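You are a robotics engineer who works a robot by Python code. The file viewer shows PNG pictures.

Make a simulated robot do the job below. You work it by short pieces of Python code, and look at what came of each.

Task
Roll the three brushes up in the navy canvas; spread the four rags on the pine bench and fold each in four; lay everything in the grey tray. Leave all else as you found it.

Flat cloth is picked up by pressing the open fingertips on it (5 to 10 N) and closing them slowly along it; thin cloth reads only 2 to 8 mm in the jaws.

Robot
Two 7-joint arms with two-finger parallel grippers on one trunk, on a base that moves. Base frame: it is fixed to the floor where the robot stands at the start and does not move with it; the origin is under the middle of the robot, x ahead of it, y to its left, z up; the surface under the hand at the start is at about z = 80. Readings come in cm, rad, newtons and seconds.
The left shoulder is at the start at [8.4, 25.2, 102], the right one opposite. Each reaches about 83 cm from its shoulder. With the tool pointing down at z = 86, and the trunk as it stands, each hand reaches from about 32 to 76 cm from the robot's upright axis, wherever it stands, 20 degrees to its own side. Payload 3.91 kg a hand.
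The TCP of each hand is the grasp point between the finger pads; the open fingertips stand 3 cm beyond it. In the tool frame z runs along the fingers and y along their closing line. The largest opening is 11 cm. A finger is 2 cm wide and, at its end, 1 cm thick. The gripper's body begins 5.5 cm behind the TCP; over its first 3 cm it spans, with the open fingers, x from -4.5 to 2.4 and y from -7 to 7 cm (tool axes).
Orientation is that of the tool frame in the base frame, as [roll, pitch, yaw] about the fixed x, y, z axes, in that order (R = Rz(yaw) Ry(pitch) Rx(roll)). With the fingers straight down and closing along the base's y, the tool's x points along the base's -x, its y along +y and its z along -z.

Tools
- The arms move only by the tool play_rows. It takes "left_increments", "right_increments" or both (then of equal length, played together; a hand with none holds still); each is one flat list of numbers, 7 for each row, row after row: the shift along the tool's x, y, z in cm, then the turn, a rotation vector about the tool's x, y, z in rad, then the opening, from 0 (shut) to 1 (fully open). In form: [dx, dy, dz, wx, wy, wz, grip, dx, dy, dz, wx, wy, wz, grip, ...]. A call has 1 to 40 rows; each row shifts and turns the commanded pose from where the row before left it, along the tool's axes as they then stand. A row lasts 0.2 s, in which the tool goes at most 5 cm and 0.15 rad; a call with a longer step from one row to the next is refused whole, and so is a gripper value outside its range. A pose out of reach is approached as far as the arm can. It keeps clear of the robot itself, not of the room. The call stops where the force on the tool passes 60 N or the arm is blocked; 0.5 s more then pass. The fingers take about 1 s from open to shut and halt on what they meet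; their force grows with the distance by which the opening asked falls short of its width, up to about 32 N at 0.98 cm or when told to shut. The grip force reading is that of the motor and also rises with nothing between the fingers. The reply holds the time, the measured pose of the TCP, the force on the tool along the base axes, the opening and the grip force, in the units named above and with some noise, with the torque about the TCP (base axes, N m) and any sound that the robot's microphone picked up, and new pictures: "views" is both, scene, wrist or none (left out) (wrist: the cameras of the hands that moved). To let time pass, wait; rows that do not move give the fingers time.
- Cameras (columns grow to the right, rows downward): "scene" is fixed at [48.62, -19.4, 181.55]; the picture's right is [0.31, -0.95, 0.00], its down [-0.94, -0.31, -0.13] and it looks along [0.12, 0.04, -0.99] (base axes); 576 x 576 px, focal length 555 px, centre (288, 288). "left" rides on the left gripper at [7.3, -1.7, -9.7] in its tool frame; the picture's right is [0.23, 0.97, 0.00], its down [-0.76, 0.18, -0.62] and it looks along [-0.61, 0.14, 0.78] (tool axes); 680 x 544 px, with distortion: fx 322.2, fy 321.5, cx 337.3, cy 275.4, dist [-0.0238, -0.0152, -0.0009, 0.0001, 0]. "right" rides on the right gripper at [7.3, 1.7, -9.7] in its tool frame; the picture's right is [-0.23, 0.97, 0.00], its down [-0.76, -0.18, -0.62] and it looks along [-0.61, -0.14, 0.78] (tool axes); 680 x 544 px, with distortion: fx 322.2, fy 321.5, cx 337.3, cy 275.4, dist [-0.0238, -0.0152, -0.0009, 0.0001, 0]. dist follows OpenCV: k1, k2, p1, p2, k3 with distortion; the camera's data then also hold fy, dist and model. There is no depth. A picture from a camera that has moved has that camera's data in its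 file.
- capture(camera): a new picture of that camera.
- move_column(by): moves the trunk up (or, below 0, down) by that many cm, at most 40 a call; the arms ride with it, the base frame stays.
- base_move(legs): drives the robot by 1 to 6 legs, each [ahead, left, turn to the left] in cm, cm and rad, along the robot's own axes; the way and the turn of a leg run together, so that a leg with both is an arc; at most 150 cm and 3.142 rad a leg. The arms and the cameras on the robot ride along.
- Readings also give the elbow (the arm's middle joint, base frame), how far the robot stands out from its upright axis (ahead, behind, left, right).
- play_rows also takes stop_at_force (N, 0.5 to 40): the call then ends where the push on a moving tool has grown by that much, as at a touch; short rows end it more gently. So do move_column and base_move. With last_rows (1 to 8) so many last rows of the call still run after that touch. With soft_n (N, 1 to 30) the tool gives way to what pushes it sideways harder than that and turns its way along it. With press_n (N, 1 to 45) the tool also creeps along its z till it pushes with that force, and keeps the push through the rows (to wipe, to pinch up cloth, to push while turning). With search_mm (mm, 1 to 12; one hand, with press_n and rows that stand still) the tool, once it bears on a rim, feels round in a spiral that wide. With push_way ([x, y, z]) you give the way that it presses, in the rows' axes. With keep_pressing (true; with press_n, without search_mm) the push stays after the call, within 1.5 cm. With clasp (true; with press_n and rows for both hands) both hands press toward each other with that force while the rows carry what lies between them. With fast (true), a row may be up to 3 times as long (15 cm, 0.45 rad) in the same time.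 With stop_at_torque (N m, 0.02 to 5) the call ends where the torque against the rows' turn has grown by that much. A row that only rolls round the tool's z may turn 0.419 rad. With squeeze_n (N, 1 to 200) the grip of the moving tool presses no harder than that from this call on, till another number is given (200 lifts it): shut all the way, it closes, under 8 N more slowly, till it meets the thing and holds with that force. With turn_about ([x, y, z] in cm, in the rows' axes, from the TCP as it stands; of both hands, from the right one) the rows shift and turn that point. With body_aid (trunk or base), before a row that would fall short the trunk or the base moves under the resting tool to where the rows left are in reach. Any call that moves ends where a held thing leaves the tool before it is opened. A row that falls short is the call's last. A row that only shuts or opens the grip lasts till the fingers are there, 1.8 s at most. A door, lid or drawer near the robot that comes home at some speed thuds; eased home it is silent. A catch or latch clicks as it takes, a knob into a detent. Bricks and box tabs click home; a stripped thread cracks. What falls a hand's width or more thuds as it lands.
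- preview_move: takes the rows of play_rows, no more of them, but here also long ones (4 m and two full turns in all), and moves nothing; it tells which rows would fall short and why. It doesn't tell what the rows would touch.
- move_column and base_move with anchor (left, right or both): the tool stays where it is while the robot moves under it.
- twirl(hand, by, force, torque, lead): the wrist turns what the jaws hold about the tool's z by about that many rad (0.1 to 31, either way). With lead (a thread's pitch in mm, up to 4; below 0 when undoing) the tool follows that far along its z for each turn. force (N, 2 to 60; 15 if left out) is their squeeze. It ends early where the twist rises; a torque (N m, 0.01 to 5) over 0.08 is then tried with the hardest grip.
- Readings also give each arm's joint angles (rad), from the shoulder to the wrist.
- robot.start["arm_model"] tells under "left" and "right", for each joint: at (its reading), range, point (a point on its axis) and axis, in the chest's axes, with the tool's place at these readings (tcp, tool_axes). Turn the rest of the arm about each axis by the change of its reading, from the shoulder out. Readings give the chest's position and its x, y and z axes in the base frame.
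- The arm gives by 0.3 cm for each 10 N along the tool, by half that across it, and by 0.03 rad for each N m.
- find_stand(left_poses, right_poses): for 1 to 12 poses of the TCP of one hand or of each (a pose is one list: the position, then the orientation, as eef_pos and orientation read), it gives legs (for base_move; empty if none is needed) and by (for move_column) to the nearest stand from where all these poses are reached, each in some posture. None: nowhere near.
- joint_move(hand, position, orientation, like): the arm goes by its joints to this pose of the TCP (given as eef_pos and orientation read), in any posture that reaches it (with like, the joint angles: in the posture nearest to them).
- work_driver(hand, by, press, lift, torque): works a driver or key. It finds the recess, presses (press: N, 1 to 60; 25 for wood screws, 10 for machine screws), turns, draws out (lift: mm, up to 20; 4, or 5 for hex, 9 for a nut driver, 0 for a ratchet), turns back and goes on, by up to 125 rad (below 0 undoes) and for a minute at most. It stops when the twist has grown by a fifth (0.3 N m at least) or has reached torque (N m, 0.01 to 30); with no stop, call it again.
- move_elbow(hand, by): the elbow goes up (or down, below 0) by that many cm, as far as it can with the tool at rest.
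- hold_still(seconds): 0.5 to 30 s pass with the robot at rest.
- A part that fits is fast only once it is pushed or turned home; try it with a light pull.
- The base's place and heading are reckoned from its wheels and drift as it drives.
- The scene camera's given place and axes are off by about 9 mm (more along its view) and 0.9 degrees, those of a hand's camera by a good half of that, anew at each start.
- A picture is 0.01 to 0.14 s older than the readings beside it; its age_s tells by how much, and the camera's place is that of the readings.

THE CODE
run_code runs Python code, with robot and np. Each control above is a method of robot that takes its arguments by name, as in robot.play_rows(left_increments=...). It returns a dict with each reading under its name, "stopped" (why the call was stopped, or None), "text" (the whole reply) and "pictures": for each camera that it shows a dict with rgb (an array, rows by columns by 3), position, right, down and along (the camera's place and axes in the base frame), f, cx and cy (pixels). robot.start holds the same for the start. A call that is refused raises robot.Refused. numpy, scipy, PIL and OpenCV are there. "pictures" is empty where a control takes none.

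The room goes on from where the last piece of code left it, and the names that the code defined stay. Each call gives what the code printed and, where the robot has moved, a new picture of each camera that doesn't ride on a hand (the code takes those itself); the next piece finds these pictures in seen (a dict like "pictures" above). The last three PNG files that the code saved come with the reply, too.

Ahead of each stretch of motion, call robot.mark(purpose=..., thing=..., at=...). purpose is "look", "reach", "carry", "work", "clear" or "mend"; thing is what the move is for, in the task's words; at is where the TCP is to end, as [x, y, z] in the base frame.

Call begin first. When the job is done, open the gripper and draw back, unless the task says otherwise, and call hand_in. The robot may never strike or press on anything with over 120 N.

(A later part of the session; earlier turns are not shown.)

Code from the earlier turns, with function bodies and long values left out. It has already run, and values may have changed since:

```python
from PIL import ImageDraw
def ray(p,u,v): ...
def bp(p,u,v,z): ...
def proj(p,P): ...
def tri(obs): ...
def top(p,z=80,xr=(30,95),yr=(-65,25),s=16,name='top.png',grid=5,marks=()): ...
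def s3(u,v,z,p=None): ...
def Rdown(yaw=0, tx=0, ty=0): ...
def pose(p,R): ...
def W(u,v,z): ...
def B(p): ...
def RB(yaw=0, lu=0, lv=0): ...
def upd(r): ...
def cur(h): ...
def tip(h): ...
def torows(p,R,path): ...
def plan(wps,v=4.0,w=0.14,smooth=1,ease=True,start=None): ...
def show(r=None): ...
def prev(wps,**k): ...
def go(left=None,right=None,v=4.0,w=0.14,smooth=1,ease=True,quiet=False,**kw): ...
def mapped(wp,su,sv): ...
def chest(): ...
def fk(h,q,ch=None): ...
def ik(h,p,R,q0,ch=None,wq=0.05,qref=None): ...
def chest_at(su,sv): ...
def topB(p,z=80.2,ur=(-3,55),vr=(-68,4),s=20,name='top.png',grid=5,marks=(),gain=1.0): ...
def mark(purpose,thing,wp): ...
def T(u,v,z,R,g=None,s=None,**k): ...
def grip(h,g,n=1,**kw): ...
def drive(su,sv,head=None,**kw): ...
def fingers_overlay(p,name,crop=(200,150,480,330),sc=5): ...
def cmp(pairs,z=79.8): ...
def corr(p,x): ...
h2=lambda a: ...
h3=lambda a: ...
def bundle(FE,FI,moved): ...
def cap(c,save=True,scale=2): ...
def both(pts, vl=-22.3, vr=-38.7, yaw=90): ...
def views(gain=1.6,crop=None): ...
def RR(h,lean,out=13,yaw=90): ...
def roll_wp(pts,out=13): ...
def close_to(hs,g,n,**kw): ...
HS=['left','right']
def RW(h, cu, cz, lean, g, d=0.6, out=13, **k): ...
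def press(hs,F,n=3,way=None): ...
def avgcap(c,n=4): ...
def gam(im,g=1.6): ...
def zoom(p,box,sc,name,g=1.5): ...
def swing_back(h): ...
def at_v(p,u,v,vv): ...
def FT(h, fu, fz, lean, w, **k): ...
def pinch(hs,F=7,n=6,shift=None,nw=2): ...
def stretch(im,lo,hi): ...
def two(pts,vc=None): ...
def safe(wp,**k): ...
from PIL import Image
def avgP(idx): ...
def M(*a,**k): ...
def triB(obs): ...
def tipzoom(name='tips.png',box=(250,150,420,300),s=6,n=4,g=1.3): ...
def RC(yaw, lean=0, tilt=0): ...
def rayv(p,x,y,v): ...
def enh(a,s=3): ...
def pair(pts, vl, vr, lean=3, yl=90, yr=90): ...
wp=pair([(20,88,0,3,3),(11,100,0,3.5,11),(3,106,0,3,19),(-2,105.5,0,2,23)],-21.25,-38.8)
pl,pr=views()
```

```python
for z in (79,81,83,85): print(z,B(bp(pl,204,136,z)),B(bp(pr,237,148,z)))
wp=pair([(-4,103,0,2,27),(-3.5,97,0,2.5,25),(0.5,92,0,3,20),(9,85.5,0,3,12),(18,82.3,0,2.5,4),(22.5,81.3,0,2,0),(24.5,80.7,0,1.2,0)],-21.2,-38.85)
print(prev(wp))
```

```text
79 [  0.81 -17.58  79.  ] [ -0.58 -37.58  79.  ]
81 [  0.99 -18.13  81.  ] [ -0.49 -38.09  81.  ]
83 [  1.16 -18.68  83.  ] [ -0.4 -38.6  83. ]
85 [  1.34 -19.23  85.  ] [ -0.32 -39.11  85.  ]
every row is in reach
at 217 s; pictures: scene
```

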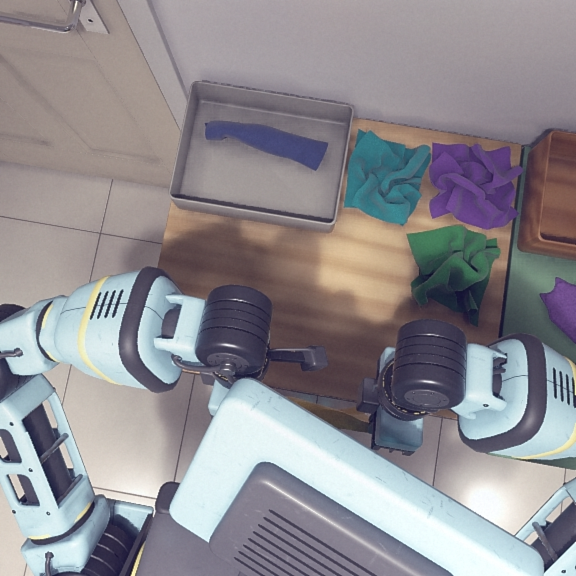

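```python
wp=pair([(-4.3,104.5,0,1.5,28),(-4,96,0,2.5,26),(0.5,90.5,0,3,20),(9,85,0,3,12),(18,82.3,0,2.5,4),(22.5,81.3,0,2,0),(24.5,80.7,0,1.2,0)],-21.2,-38.85)
mark('work','yellow rag',wp['left'][-1])
safe(wp)
pl,pr=views()
def look(n=5,ur=(-3,30),vr=(-46,-10),s=30,z=80.1,marks=()):
    ps=avgcap('scene',n); im=topB(ps,z,ur,vr,s,None,gain=1.0)
    a=np.clip((im.astype(float)-25)/(240-25),0,1)**0.75; I=Image.fromarray((a*255).astype('uint8')); d=ImageDraw.Draw(I,'RGBA')
    for x in range(int(np.ceil(ur[0]/5))*5,int(ur[1])+1,5):
        d.line([(0,(ur[1]-x)*s),(I.size[0],(ur[1]-x)*s)],fill=(255,255,255,50)); d.text((2,(ur[1]-x)*s),str(x),fill=(255,0,0,255),font_size=16)
    for y in range(int(np.ceil(vr[0]/5))*5,int(vr[1])+1,5):
        d.line([((vr[1]-y)*s,0),((vr[1]-y)*s,I.size[1])],fill=(255,255,255,50)); d.text(((vr[1]-y)*s,2),str(y),fill=(255,0,0,255),font_size=16)
    for m in marks:
        x,y=(vr[1]-m[1])*s,(ur[1]-m[0])*s; d.ellipse([x-5,y-5,x+5,y+5],outline=(255,0,0,255),width=2)
    I.save('top.png'); return ps
ps=look()
```

```text
L tip [ 24.58 -21.23  80.73] F [-0.5, -1.2, -0.1] w 0.23 gf 32.2 q [ 2.28  0.31 -1.71  1.27 -1.41  1.46 -0.63] elb [  4.   3. 104.]
R tip [ 24.4  -38.96  80.68] F [-0.5, 1.3, 0.1] w 0.25 gf 11.1 q [ 2.24  0.35 -1.65  1.3   1.68 -1.5  -0.62] elb [  4. -63. 104.]
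t 221.6 stopped None
  > left joints allow a turn about the tool's z of: [2.269, -3.665]
  > right joints allow a turn about the tool's z of: [3.665, -2.269]
at 222 s; pictures: scene, hands.png, top.png
```

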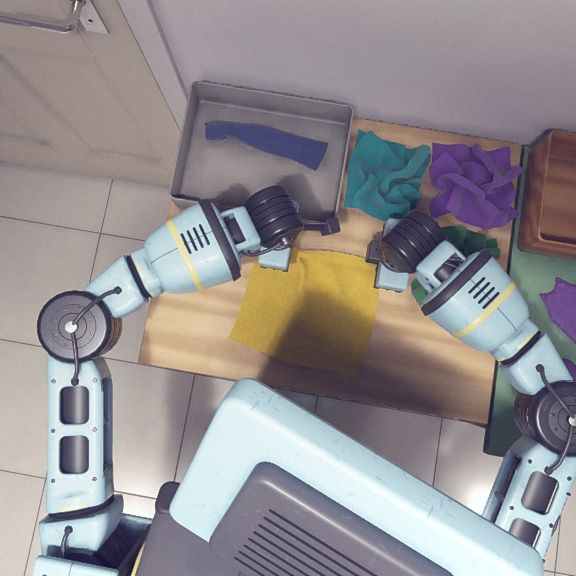

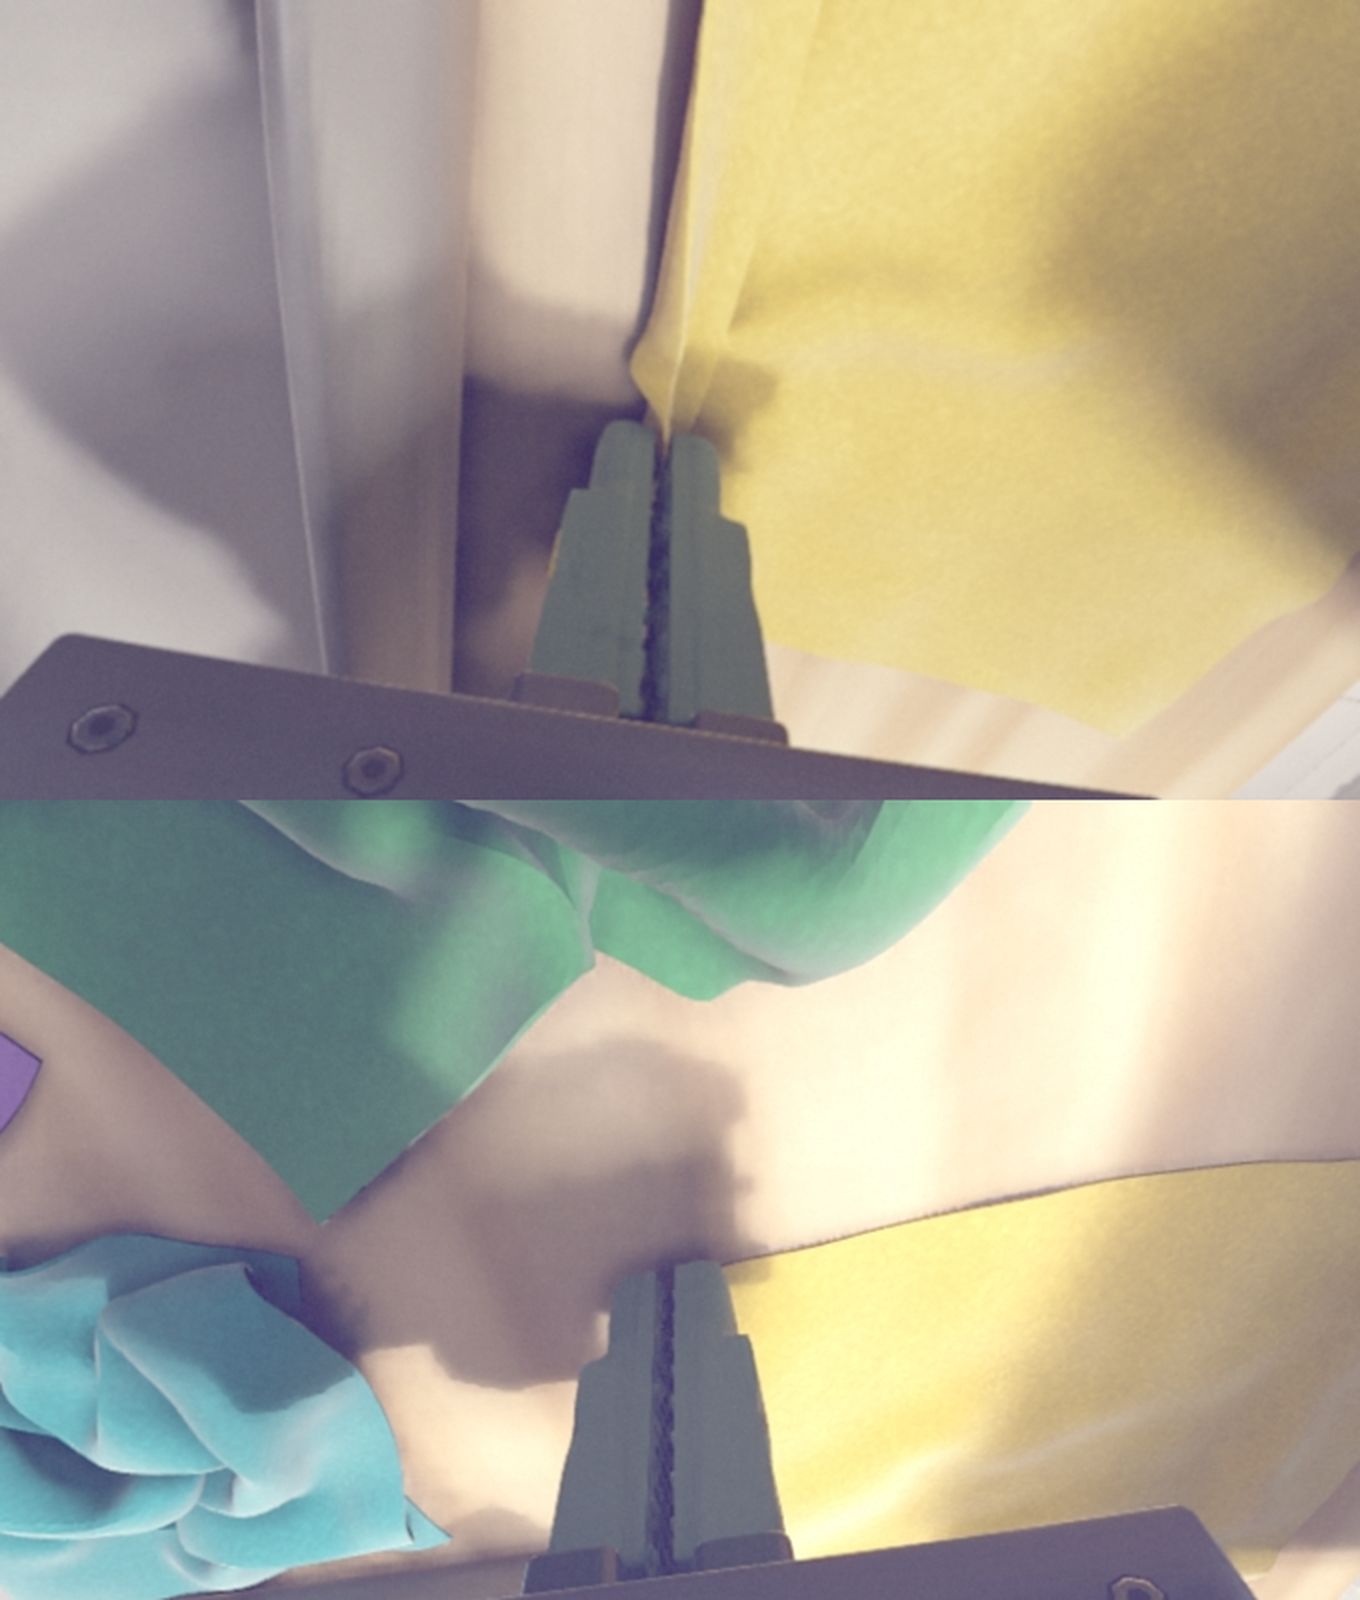

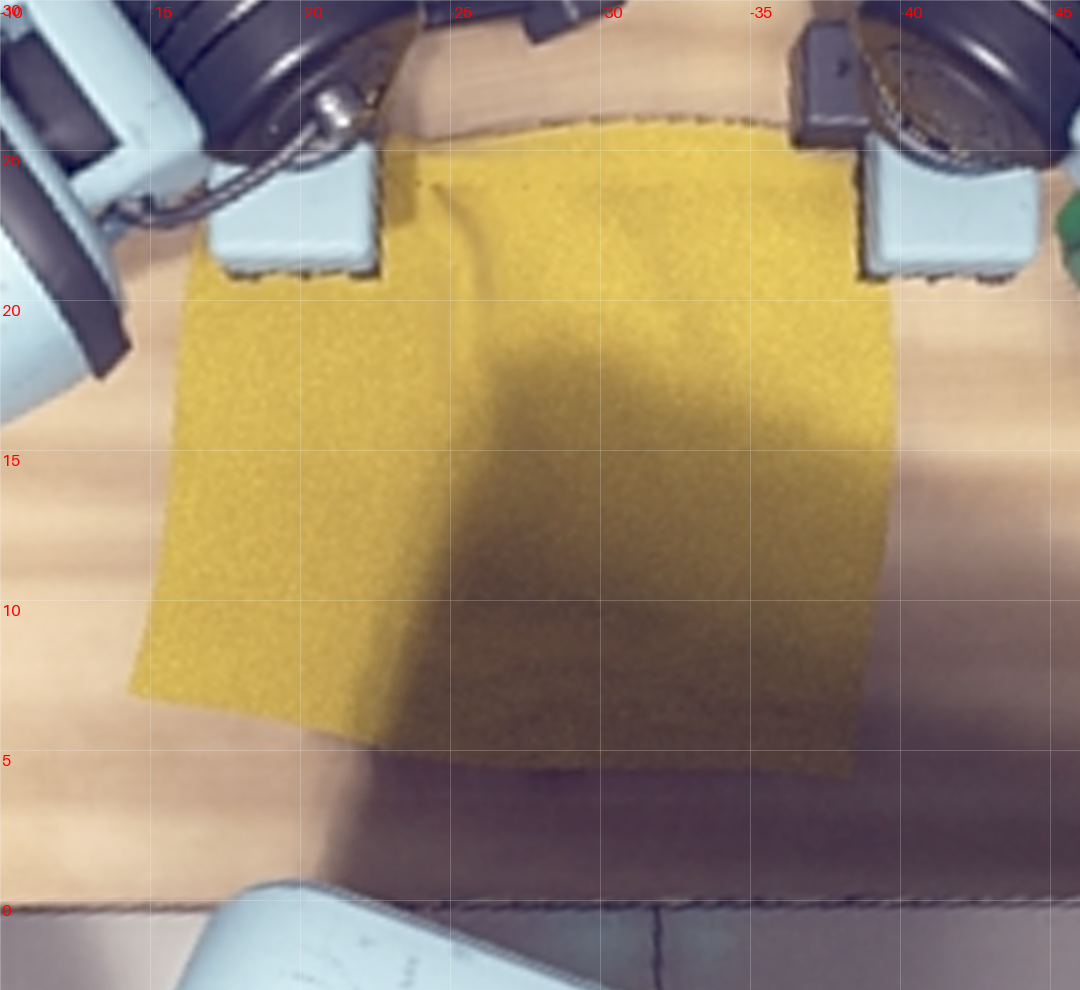

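```python
wp=pair([(24.7,81.0,0.3,0.5,0),(24.3,83,0.31,2,0),(22,87,0.31,3,0)],-21.2,-38.85)
wp['left'][0]['n']=3; wp['right'][0]['n']=3
mark('clear','yellow rag',wp['left'][-1])
safe(wp,smooth=0)
pl,pr=views(); ps=look()
```

```text
L tip [ 21.96 -21.16  87.01] F [-0.3, 0.9, 0.2] w 3.3 gf 0.1 q [ 2.38  0.36 -1.66  1.39 -1.36  1.54 -0.55] elb [  3.   5. 108.]
R tip [ 21.94 -38.89  87.08] F [0.1, -0.2, 0.1] w 3.28 gf 0.1 q [ 2.35  0.39 -1.61  1.42  1.75 -1.58 -0.54] elb [  3. -65. 107.]
t 223.5 stopped None
  > left joints allow a turn about the tool's z of: [2.443, -3.665]
  > right joints allow a turn about the tool's z of: [3.84, -2.443]
at 223 s; pictures: scene, hands.png, top.png
```

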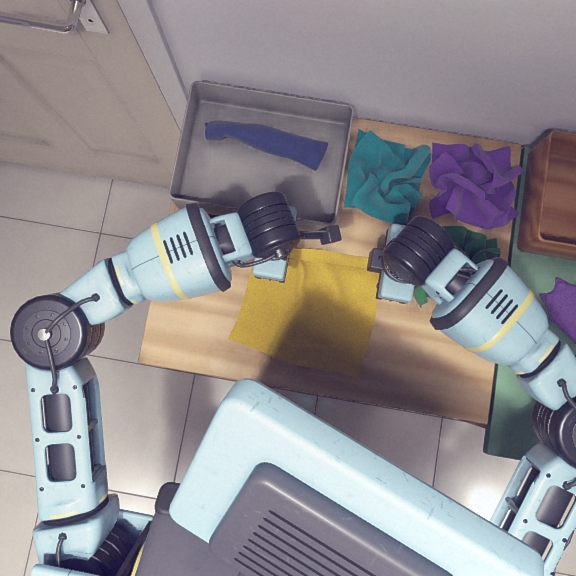

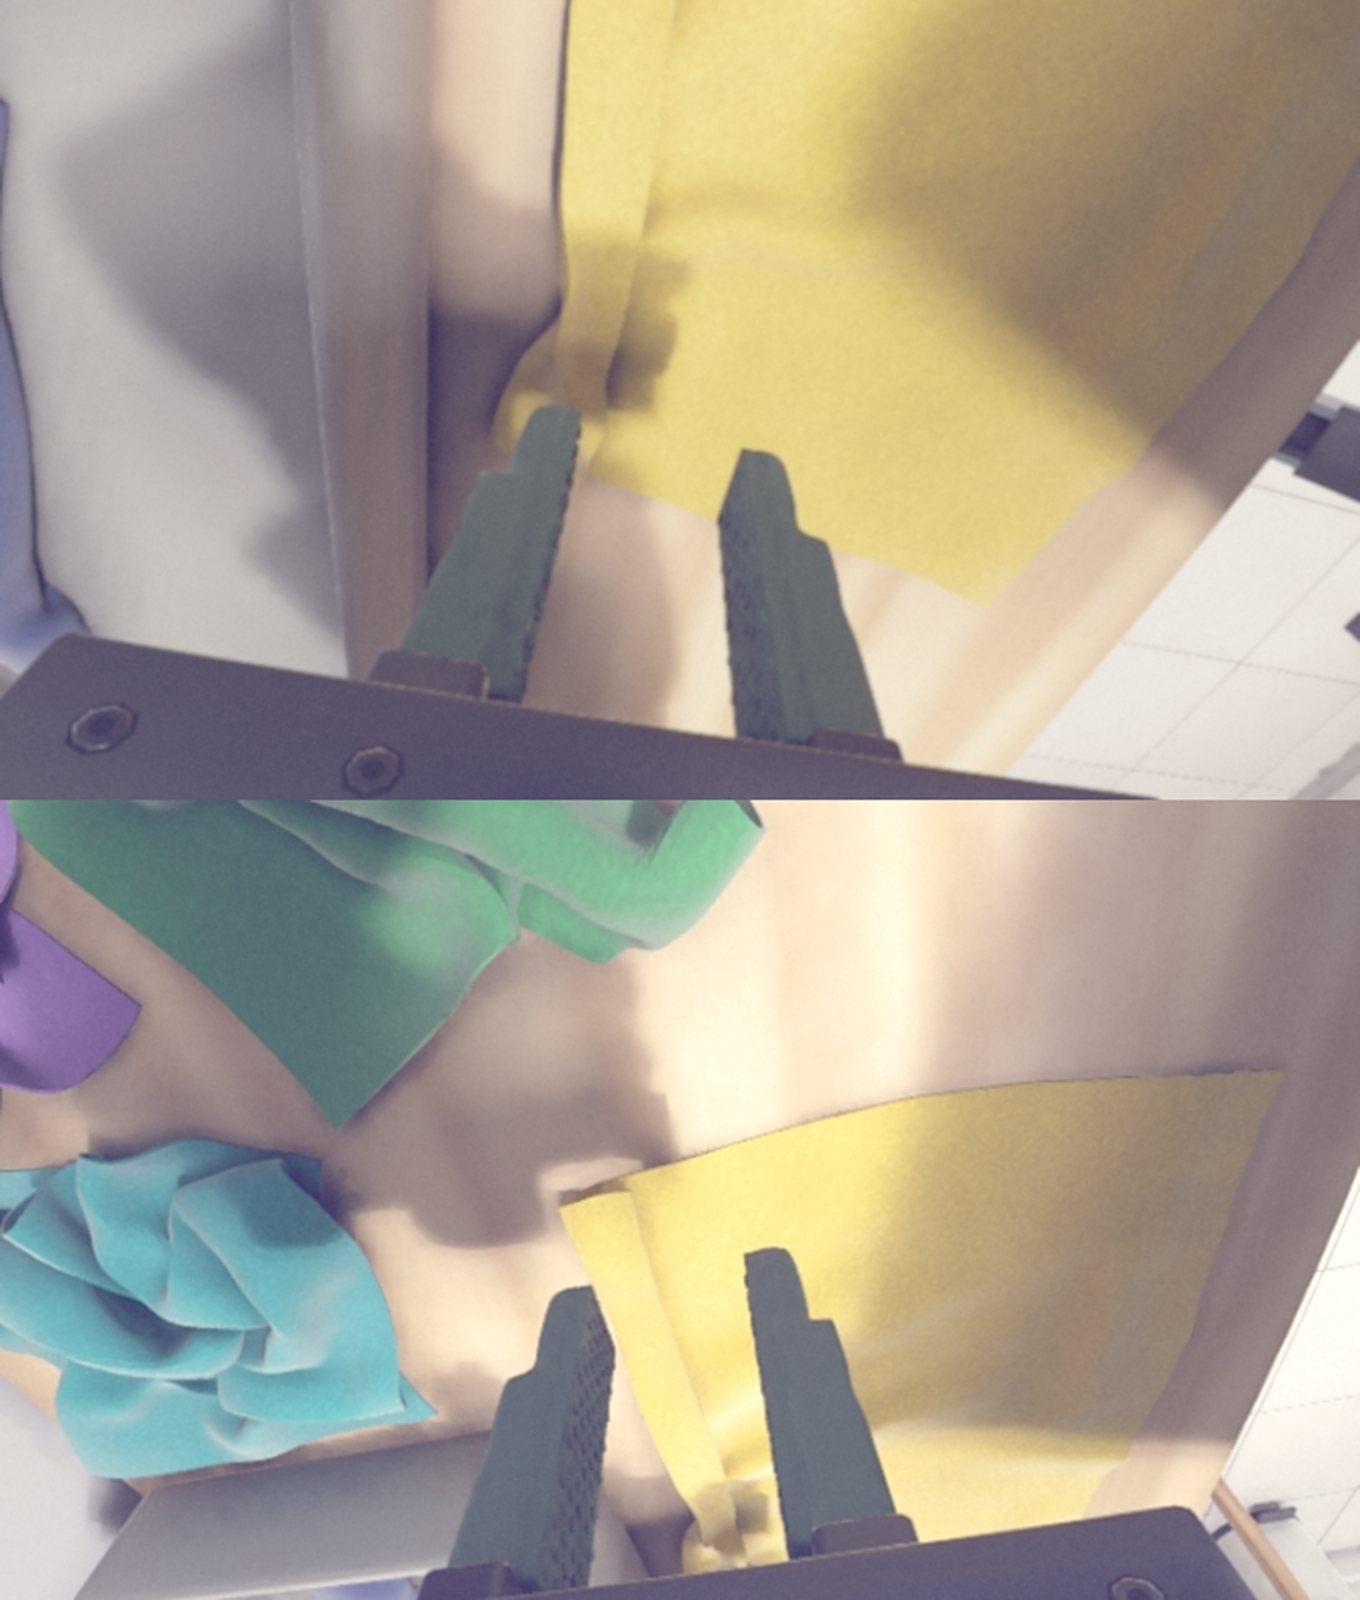

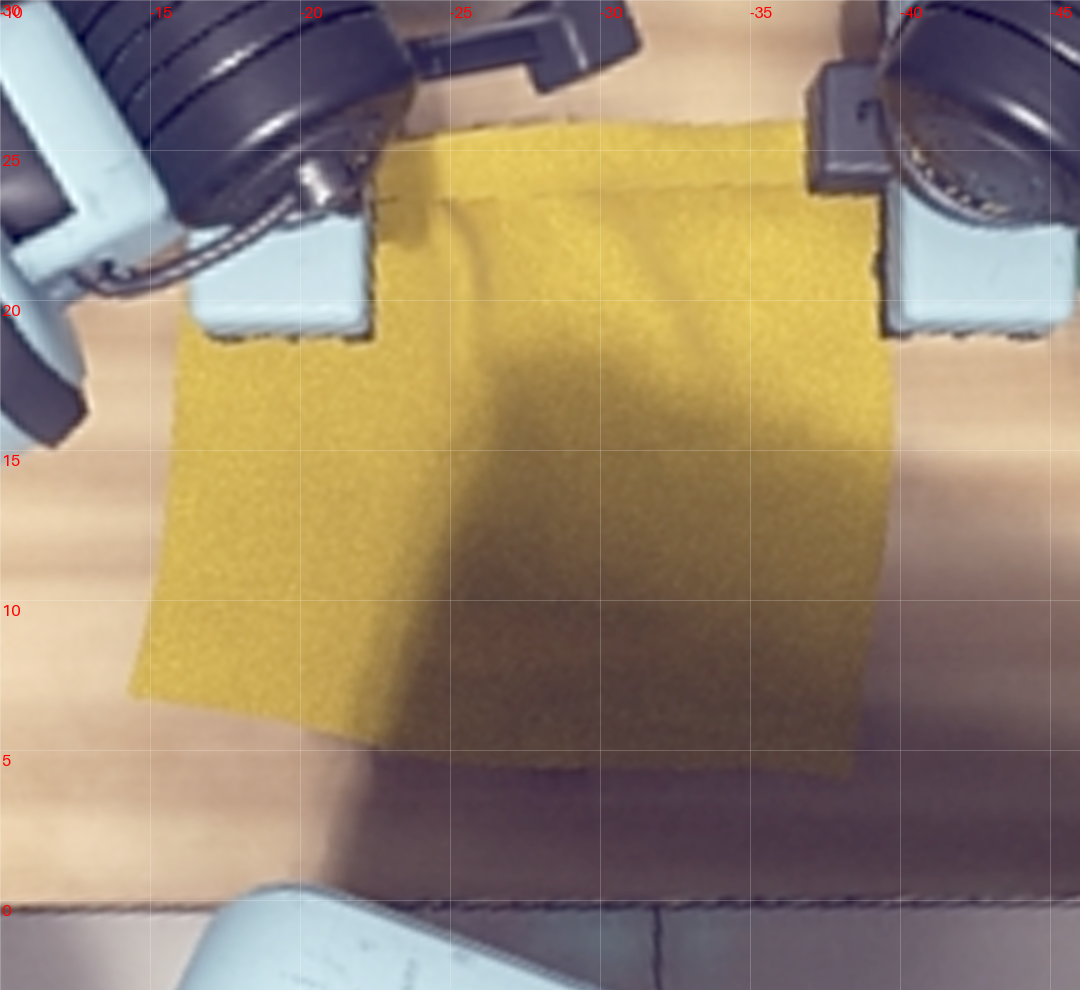

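```python
RL=RC(-11); RRt=RC(-4)
gl=T(7.05,-16.55,84,RL,g=0.31); gr=T(4.75,-36.3,84,RRt,g=0.31)
fut={'left':[gl,T(7,-16.5,80.3,RL)]+[T(u,-20.2,z,RC(0,-t)) for u,z,t in[(8,95,5),(6,106,15),(-4.3,104.5,28),(-4,96,26),(9,85,12),(25,80.7,0)]],
     'right':[gr,T(4.7,-36.3,80.3,RRt)]+[T(u,-39.8,z,RC(0,-t)) for u,z,t in[(8,95,5),(6,106,15),(-4.3,104.5,28),(-4,96,26),(9,85,12),(25,80.7,0)]]}
print(prev(fut))
R_=RC(0,-20); print(B(W(0,0,0)+R_.apply([0,0,-10])))
```

```text
every row is in reach
[3.42 0.   9.4 ]
at 223 s; pictures: scene
```

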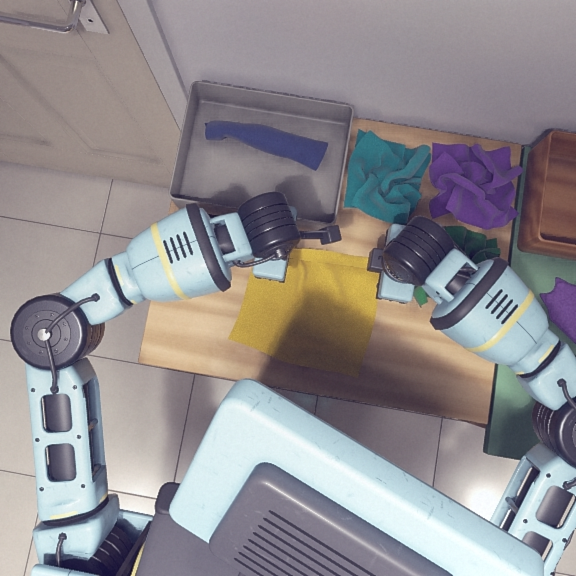

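```python
mark('mend','yellow rag',T(7.05,-16.55,80.2,RL))
safe({'left':[gl],'right':[gr]})
def handtops(cl,cr,z=80.1,half=6,s=55,gain=1.0,n=3,ml=(),mr=()):
    ims=[];P=[]
    for h,c,m in(('left',cl,ml),('right',cr,mr)):
        p=avgcap(h,n); P.append(p)
        if c is None: continue
        c=np.round(c); topB(p,z,(c[0]-half,c[0]+half),(c[1]-half,c[1]+half),s,'_t.png',gain=float(gain),grid=1,marks=m); ims.append(np.array(Image.open('_t.png')))
    import os; os.remove('_t.png')
    Image.fromarray(np.hstack(ims)).save('ht.png'); return P
pl,pr=handtops((8,-17),(6,-36),gain=1.2)
views();
```

```text
L tip [  7.02 -16.62  84.1 ] F [-0.6, 0.0, 0.1] w 3.3 gf 0.0 q [ 2.33  0.65 -1.6   2.08 -1.43  1.56 -1.9 ] elb [ -0.  13. 106.]
R tip [  4.81 -36.2   83.99] F [0.2, -0.1, -0.1] w 3.28 gf 0.2 q [ 2.45  0.46 -1.72  2.07  1.77 -1.44  1.66] elb [  2. -67. 110.]
t 227.0 stopped None
  > left joints allow a turn about the tool's z of: [1.047, -5.061]
  > right joints allow a turn about the tool's z of: [1.571, -4.538]
at 227 s; pictures: scene, ht.png, hands.png
```

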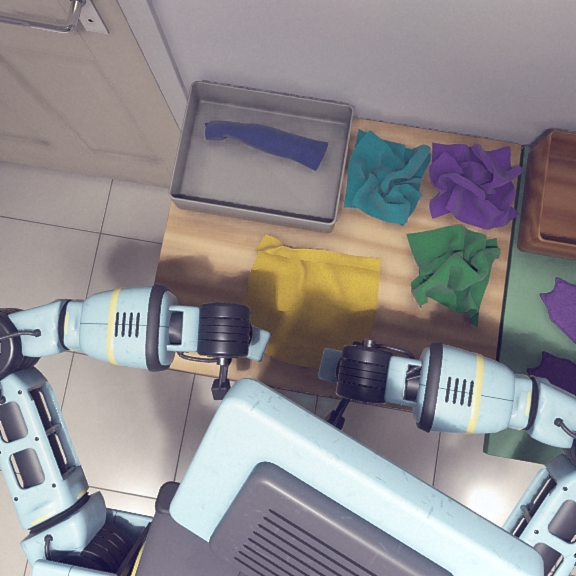

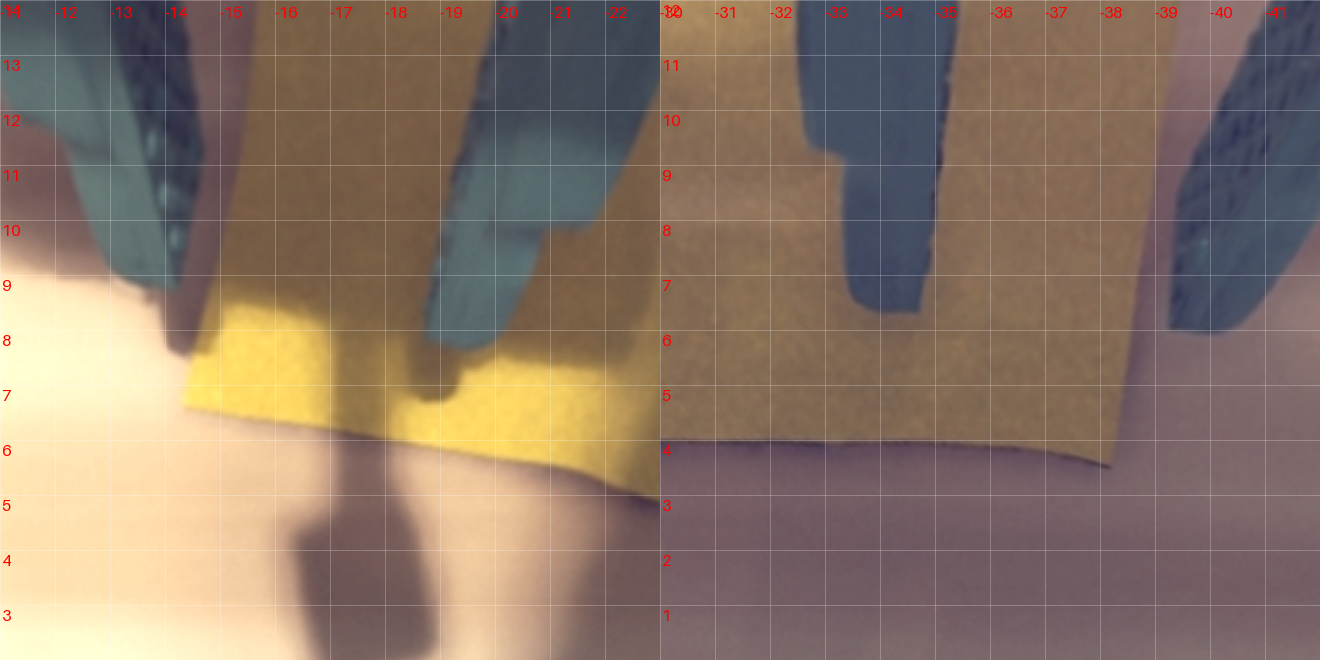

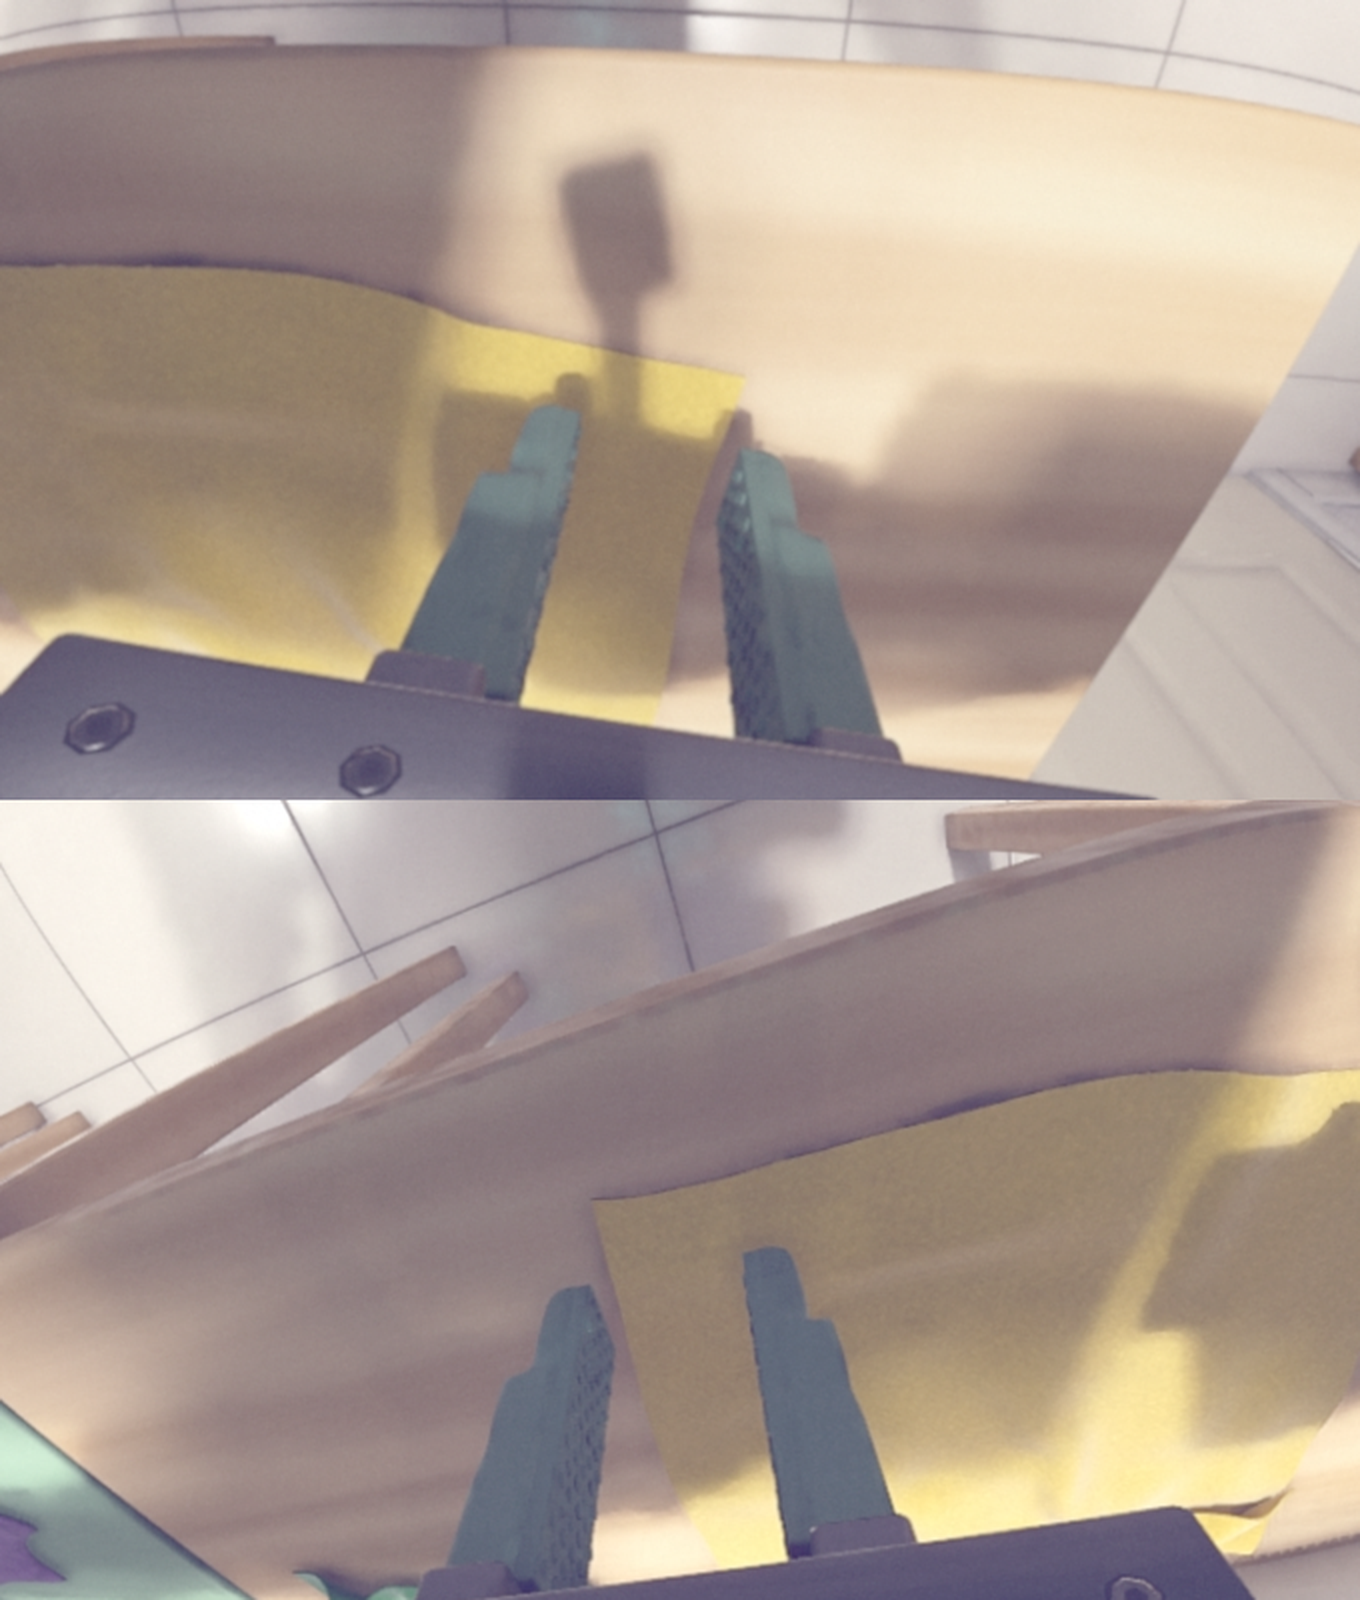

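```python
RL=RC(-9); RRt=RC(-6)
safe({'left':[T(6.7,-16.6,80.35,RL,g=0.31,s=2)],'right':[T(4.38,-36.05,80.4,RRt,g=0.31,s=2)]},quiet=True)
pinch(HS,F=8,n=4,nw=1)
tipzoom(box=(220,150,440,300),s=5)
```

```text
L tip [  6.76 -16.8   79.89] F [-1.9, -4.0, 9.4] w 0.82 gf 21.4 q [ 2.25  0.65 -1.64  2.11 -1.54  1.51 -1.85] elb [ -0.  14. 103.]
R tip [  4.41 -35.81  80.07] F [0.8, 7.0, 6.9] w 0.25 gf 15.9 q [ 2.37  0.45 -1.76  2.09  1.67 -1.38  1.72] elb [  3. -67. 107.]
t 239.5 stopped None
  > left joints allow a turn about the tool's z of: [1.047, -4.887]
  > right joints allow a turn about the tool's z of: [1.222, -4.712]
at 240 s; pictures: scene, tips.png
```

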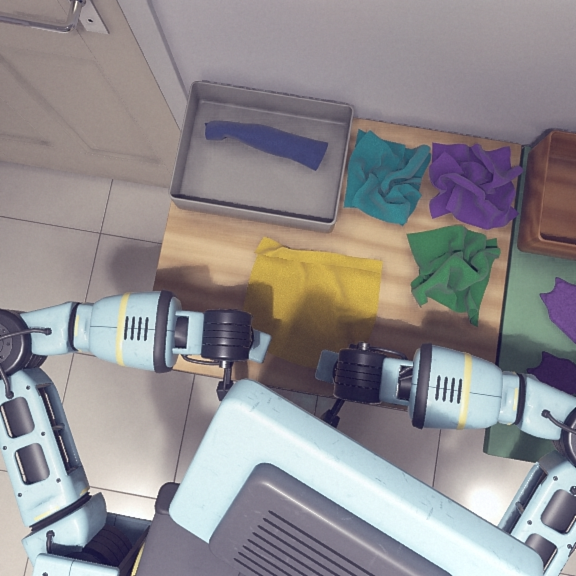

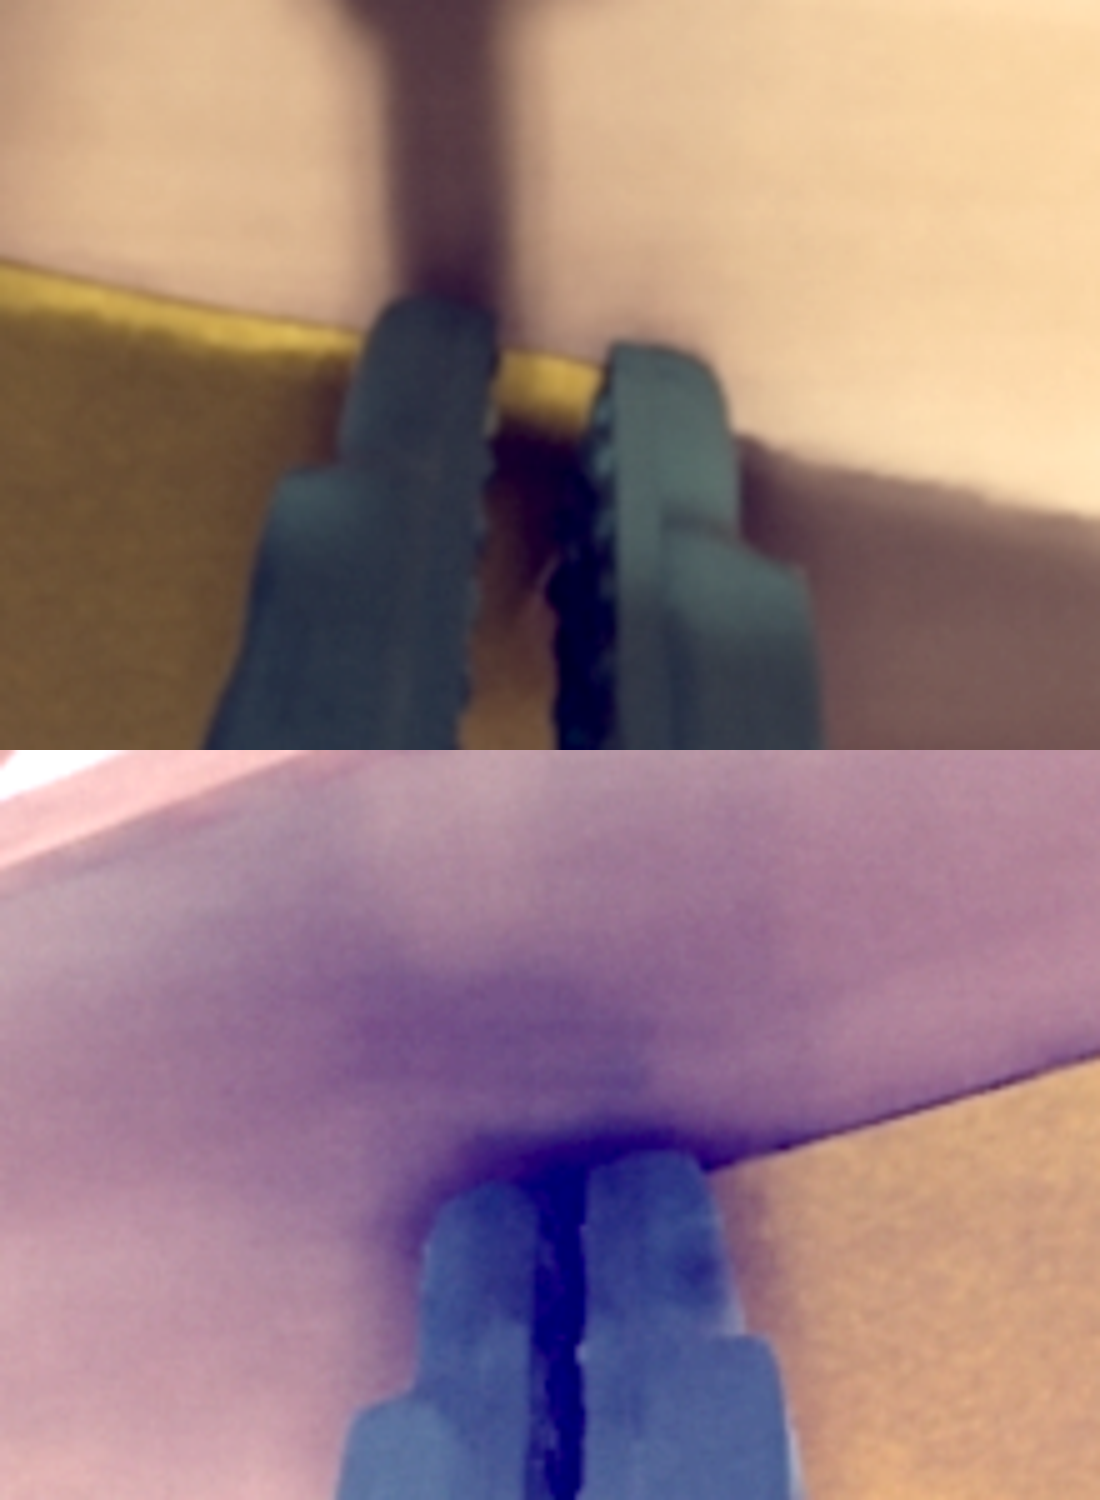

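```python
mark('mend','yellow rag',T(6.45,-18.1,80.3,RL))
go(left=[T(6.7,-16.9,81.2,RL,g=0.08,n=1),T(6.45,-18.1,81.4,RL,g=0.31,n=3)],right=[T(4.4,-35.8,80.35,RRt,g=0,n=1),T(4.4,-35.8,80.35,RRt,g=0,n=3)],smooth=0)
pl,pr=handtops((8,-17),(6,-36),gain=1.2)
```

```text
L tip [  6.46 -17.92  81.03] F [-0.7, 0.3, 0.1] w 3.42 gf 0.1 q [ 2.26  0.61 -1.62  2.09 -1.51  1.54 -1.82] elb [  1.  12. 104.]
R tip [  4.36 -35.94  80.09] F [0.2, 0.7, 4.8] w 0.25 gf 15.9 q [ 2.38  0.44 -1.76  2.08  1.69 -1.4   1.72] elb [  3. -66. 107.]
t 240.7 stopped None
  > left joints allow a turn about the tool's z of: [1.047, -5.061]
  > right joints allow a turn about the tool's z of: [1.222, -4.712]
at 241 s; pictures: scene, ht.png
```

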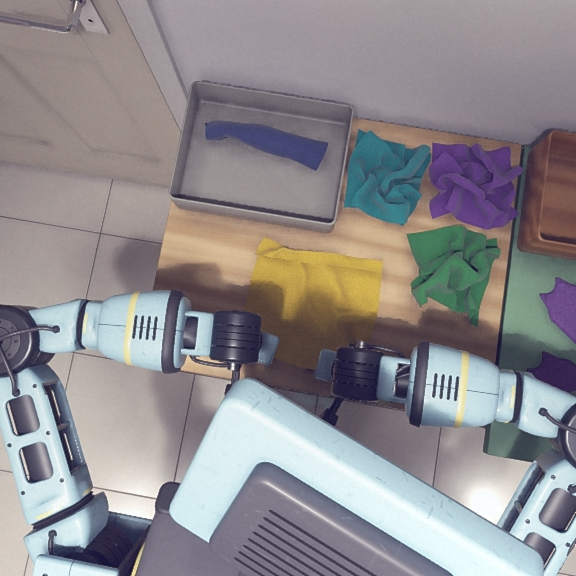

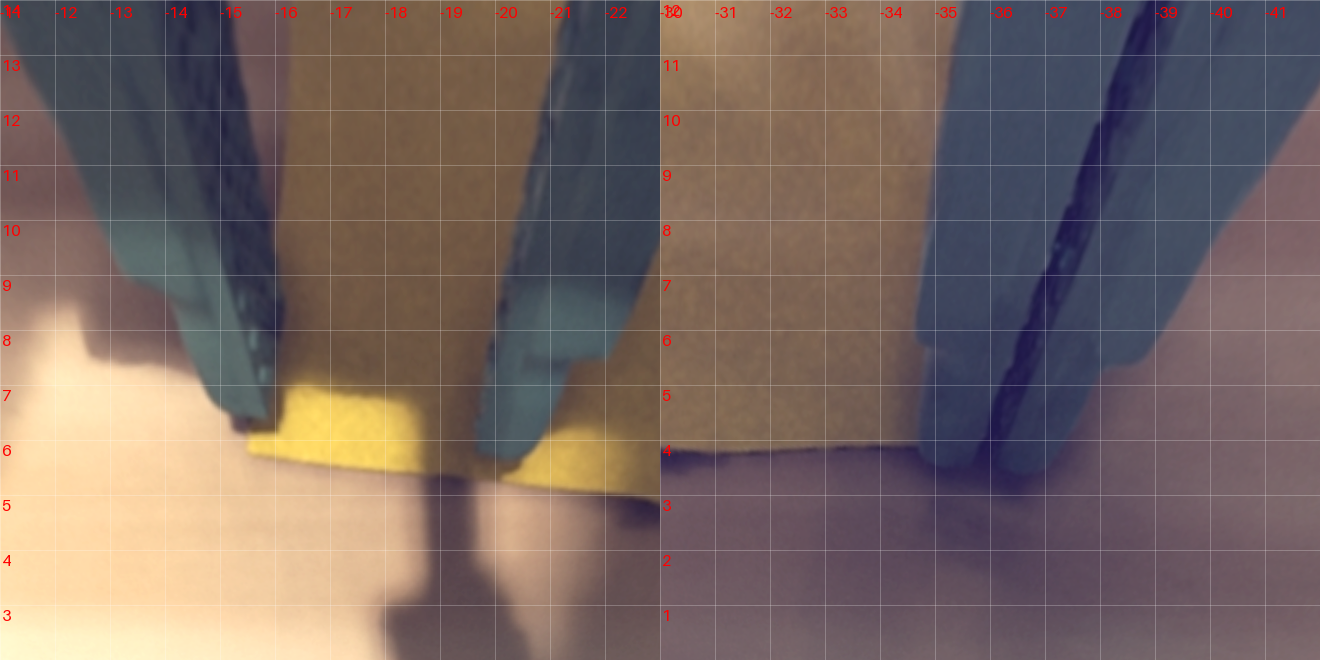

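```python
RL=RC(-7)
go(left=[T(5.9,-17.85,80.5,RL,g=0.31,n=2)],smooth=0,quiet=True)
pinch(['left'],F=7,n=7,nw=2,shift={'left':(-0.2,-1.8)})
tipzoom(box=(220,150,440,300),s=5)
```

```text
L tip [  5.72 -19.57  79.91] F [-0.8, 2.4, 7.0] w 0.22 gf 32.3 q [ 2.24  0.56 -1.63  2.1  -1.54  1.52 -1.73] elb [  1.  11. 103.]
R tip [  4.35 -35.95  80.09] F [0.2, 1.1, 4.5] w 0.25 gf 15.9 q [ 2.38  0.44 -1.76  2.08  1.68 -1.4   1.72] elb [  3. -66. 107.]
t 243.6 stopped None
  > left joints allow a turn about the tool's z of: [1.222, -4.712]
at 244 s; pictures: scene, tips.png
```

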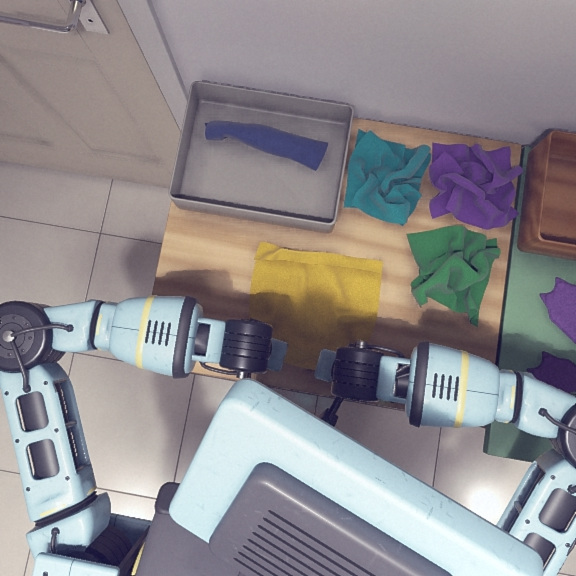

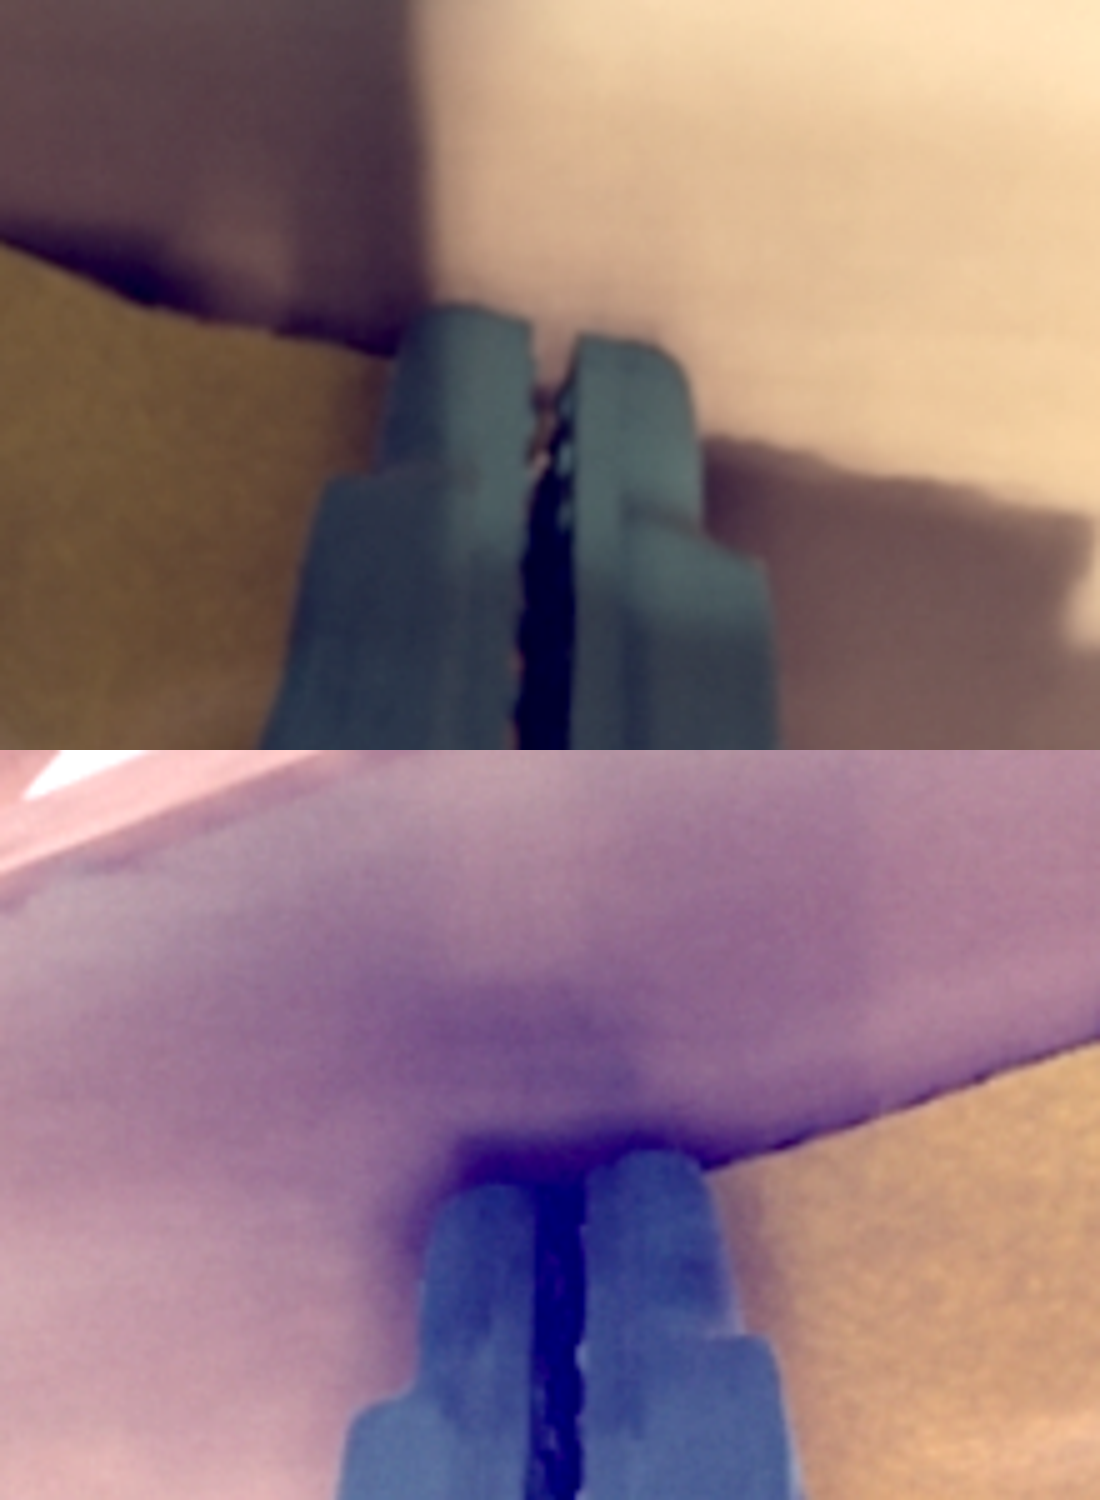

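```python
def pair0(pts,vc,sp):
    # yaw 0; pts: (u,z,grip,speed,wrist lean toward +u[,spacing])
    L=[];R=[]
    for q in pts:
        u,z,g,s,t=q[:5]; w=q[5] if len(q)>5 else sp
        L.append(T(u,vc+w/2,z,RC(0,-t),g=g,s=s)); R.append(T(u,vc-w/2,z+0.1,RC(0,-t),g=g,s=s))
    return {'left':L,'right':R}
wp=pair0([(6.5,86,0,2.5,2,16.5),(9,97,0,3.5,8),(7,106,0,3,16),(1,106.5,0,2.5,24),(-4.3,105,0,2,29)],-28.5,16.8)
mark('work','yellow rag',wp['left'][-1])
safe(wp)
pl=cap('left'); pr=cap('right')
```

```text
PREVIEW: left hand would fall short: row 17, 18, 19 (row 17: the arm would meet the robot's body; short by 0.4 cm and 0.0 rad; the last pose is in reach with the trunk moved by 5.0 cm; with body_aid the robot looks for a place from which the rows are in reach)
Traceback (most recent call last):
  File "code87", line 11, in <module>
    safe(wp)
    ~~~~^^^^
  File "code52", line 4, in safe
    if 'every row' not in t: print('PREVIEW:',t); raise SystemExit('not in reach')
                                                  ^^^^^^^^^^^^^^^^^^^^^^^^^^^^^^^^
SystemExit: not in reach
at 244 s; pictures: scene
```

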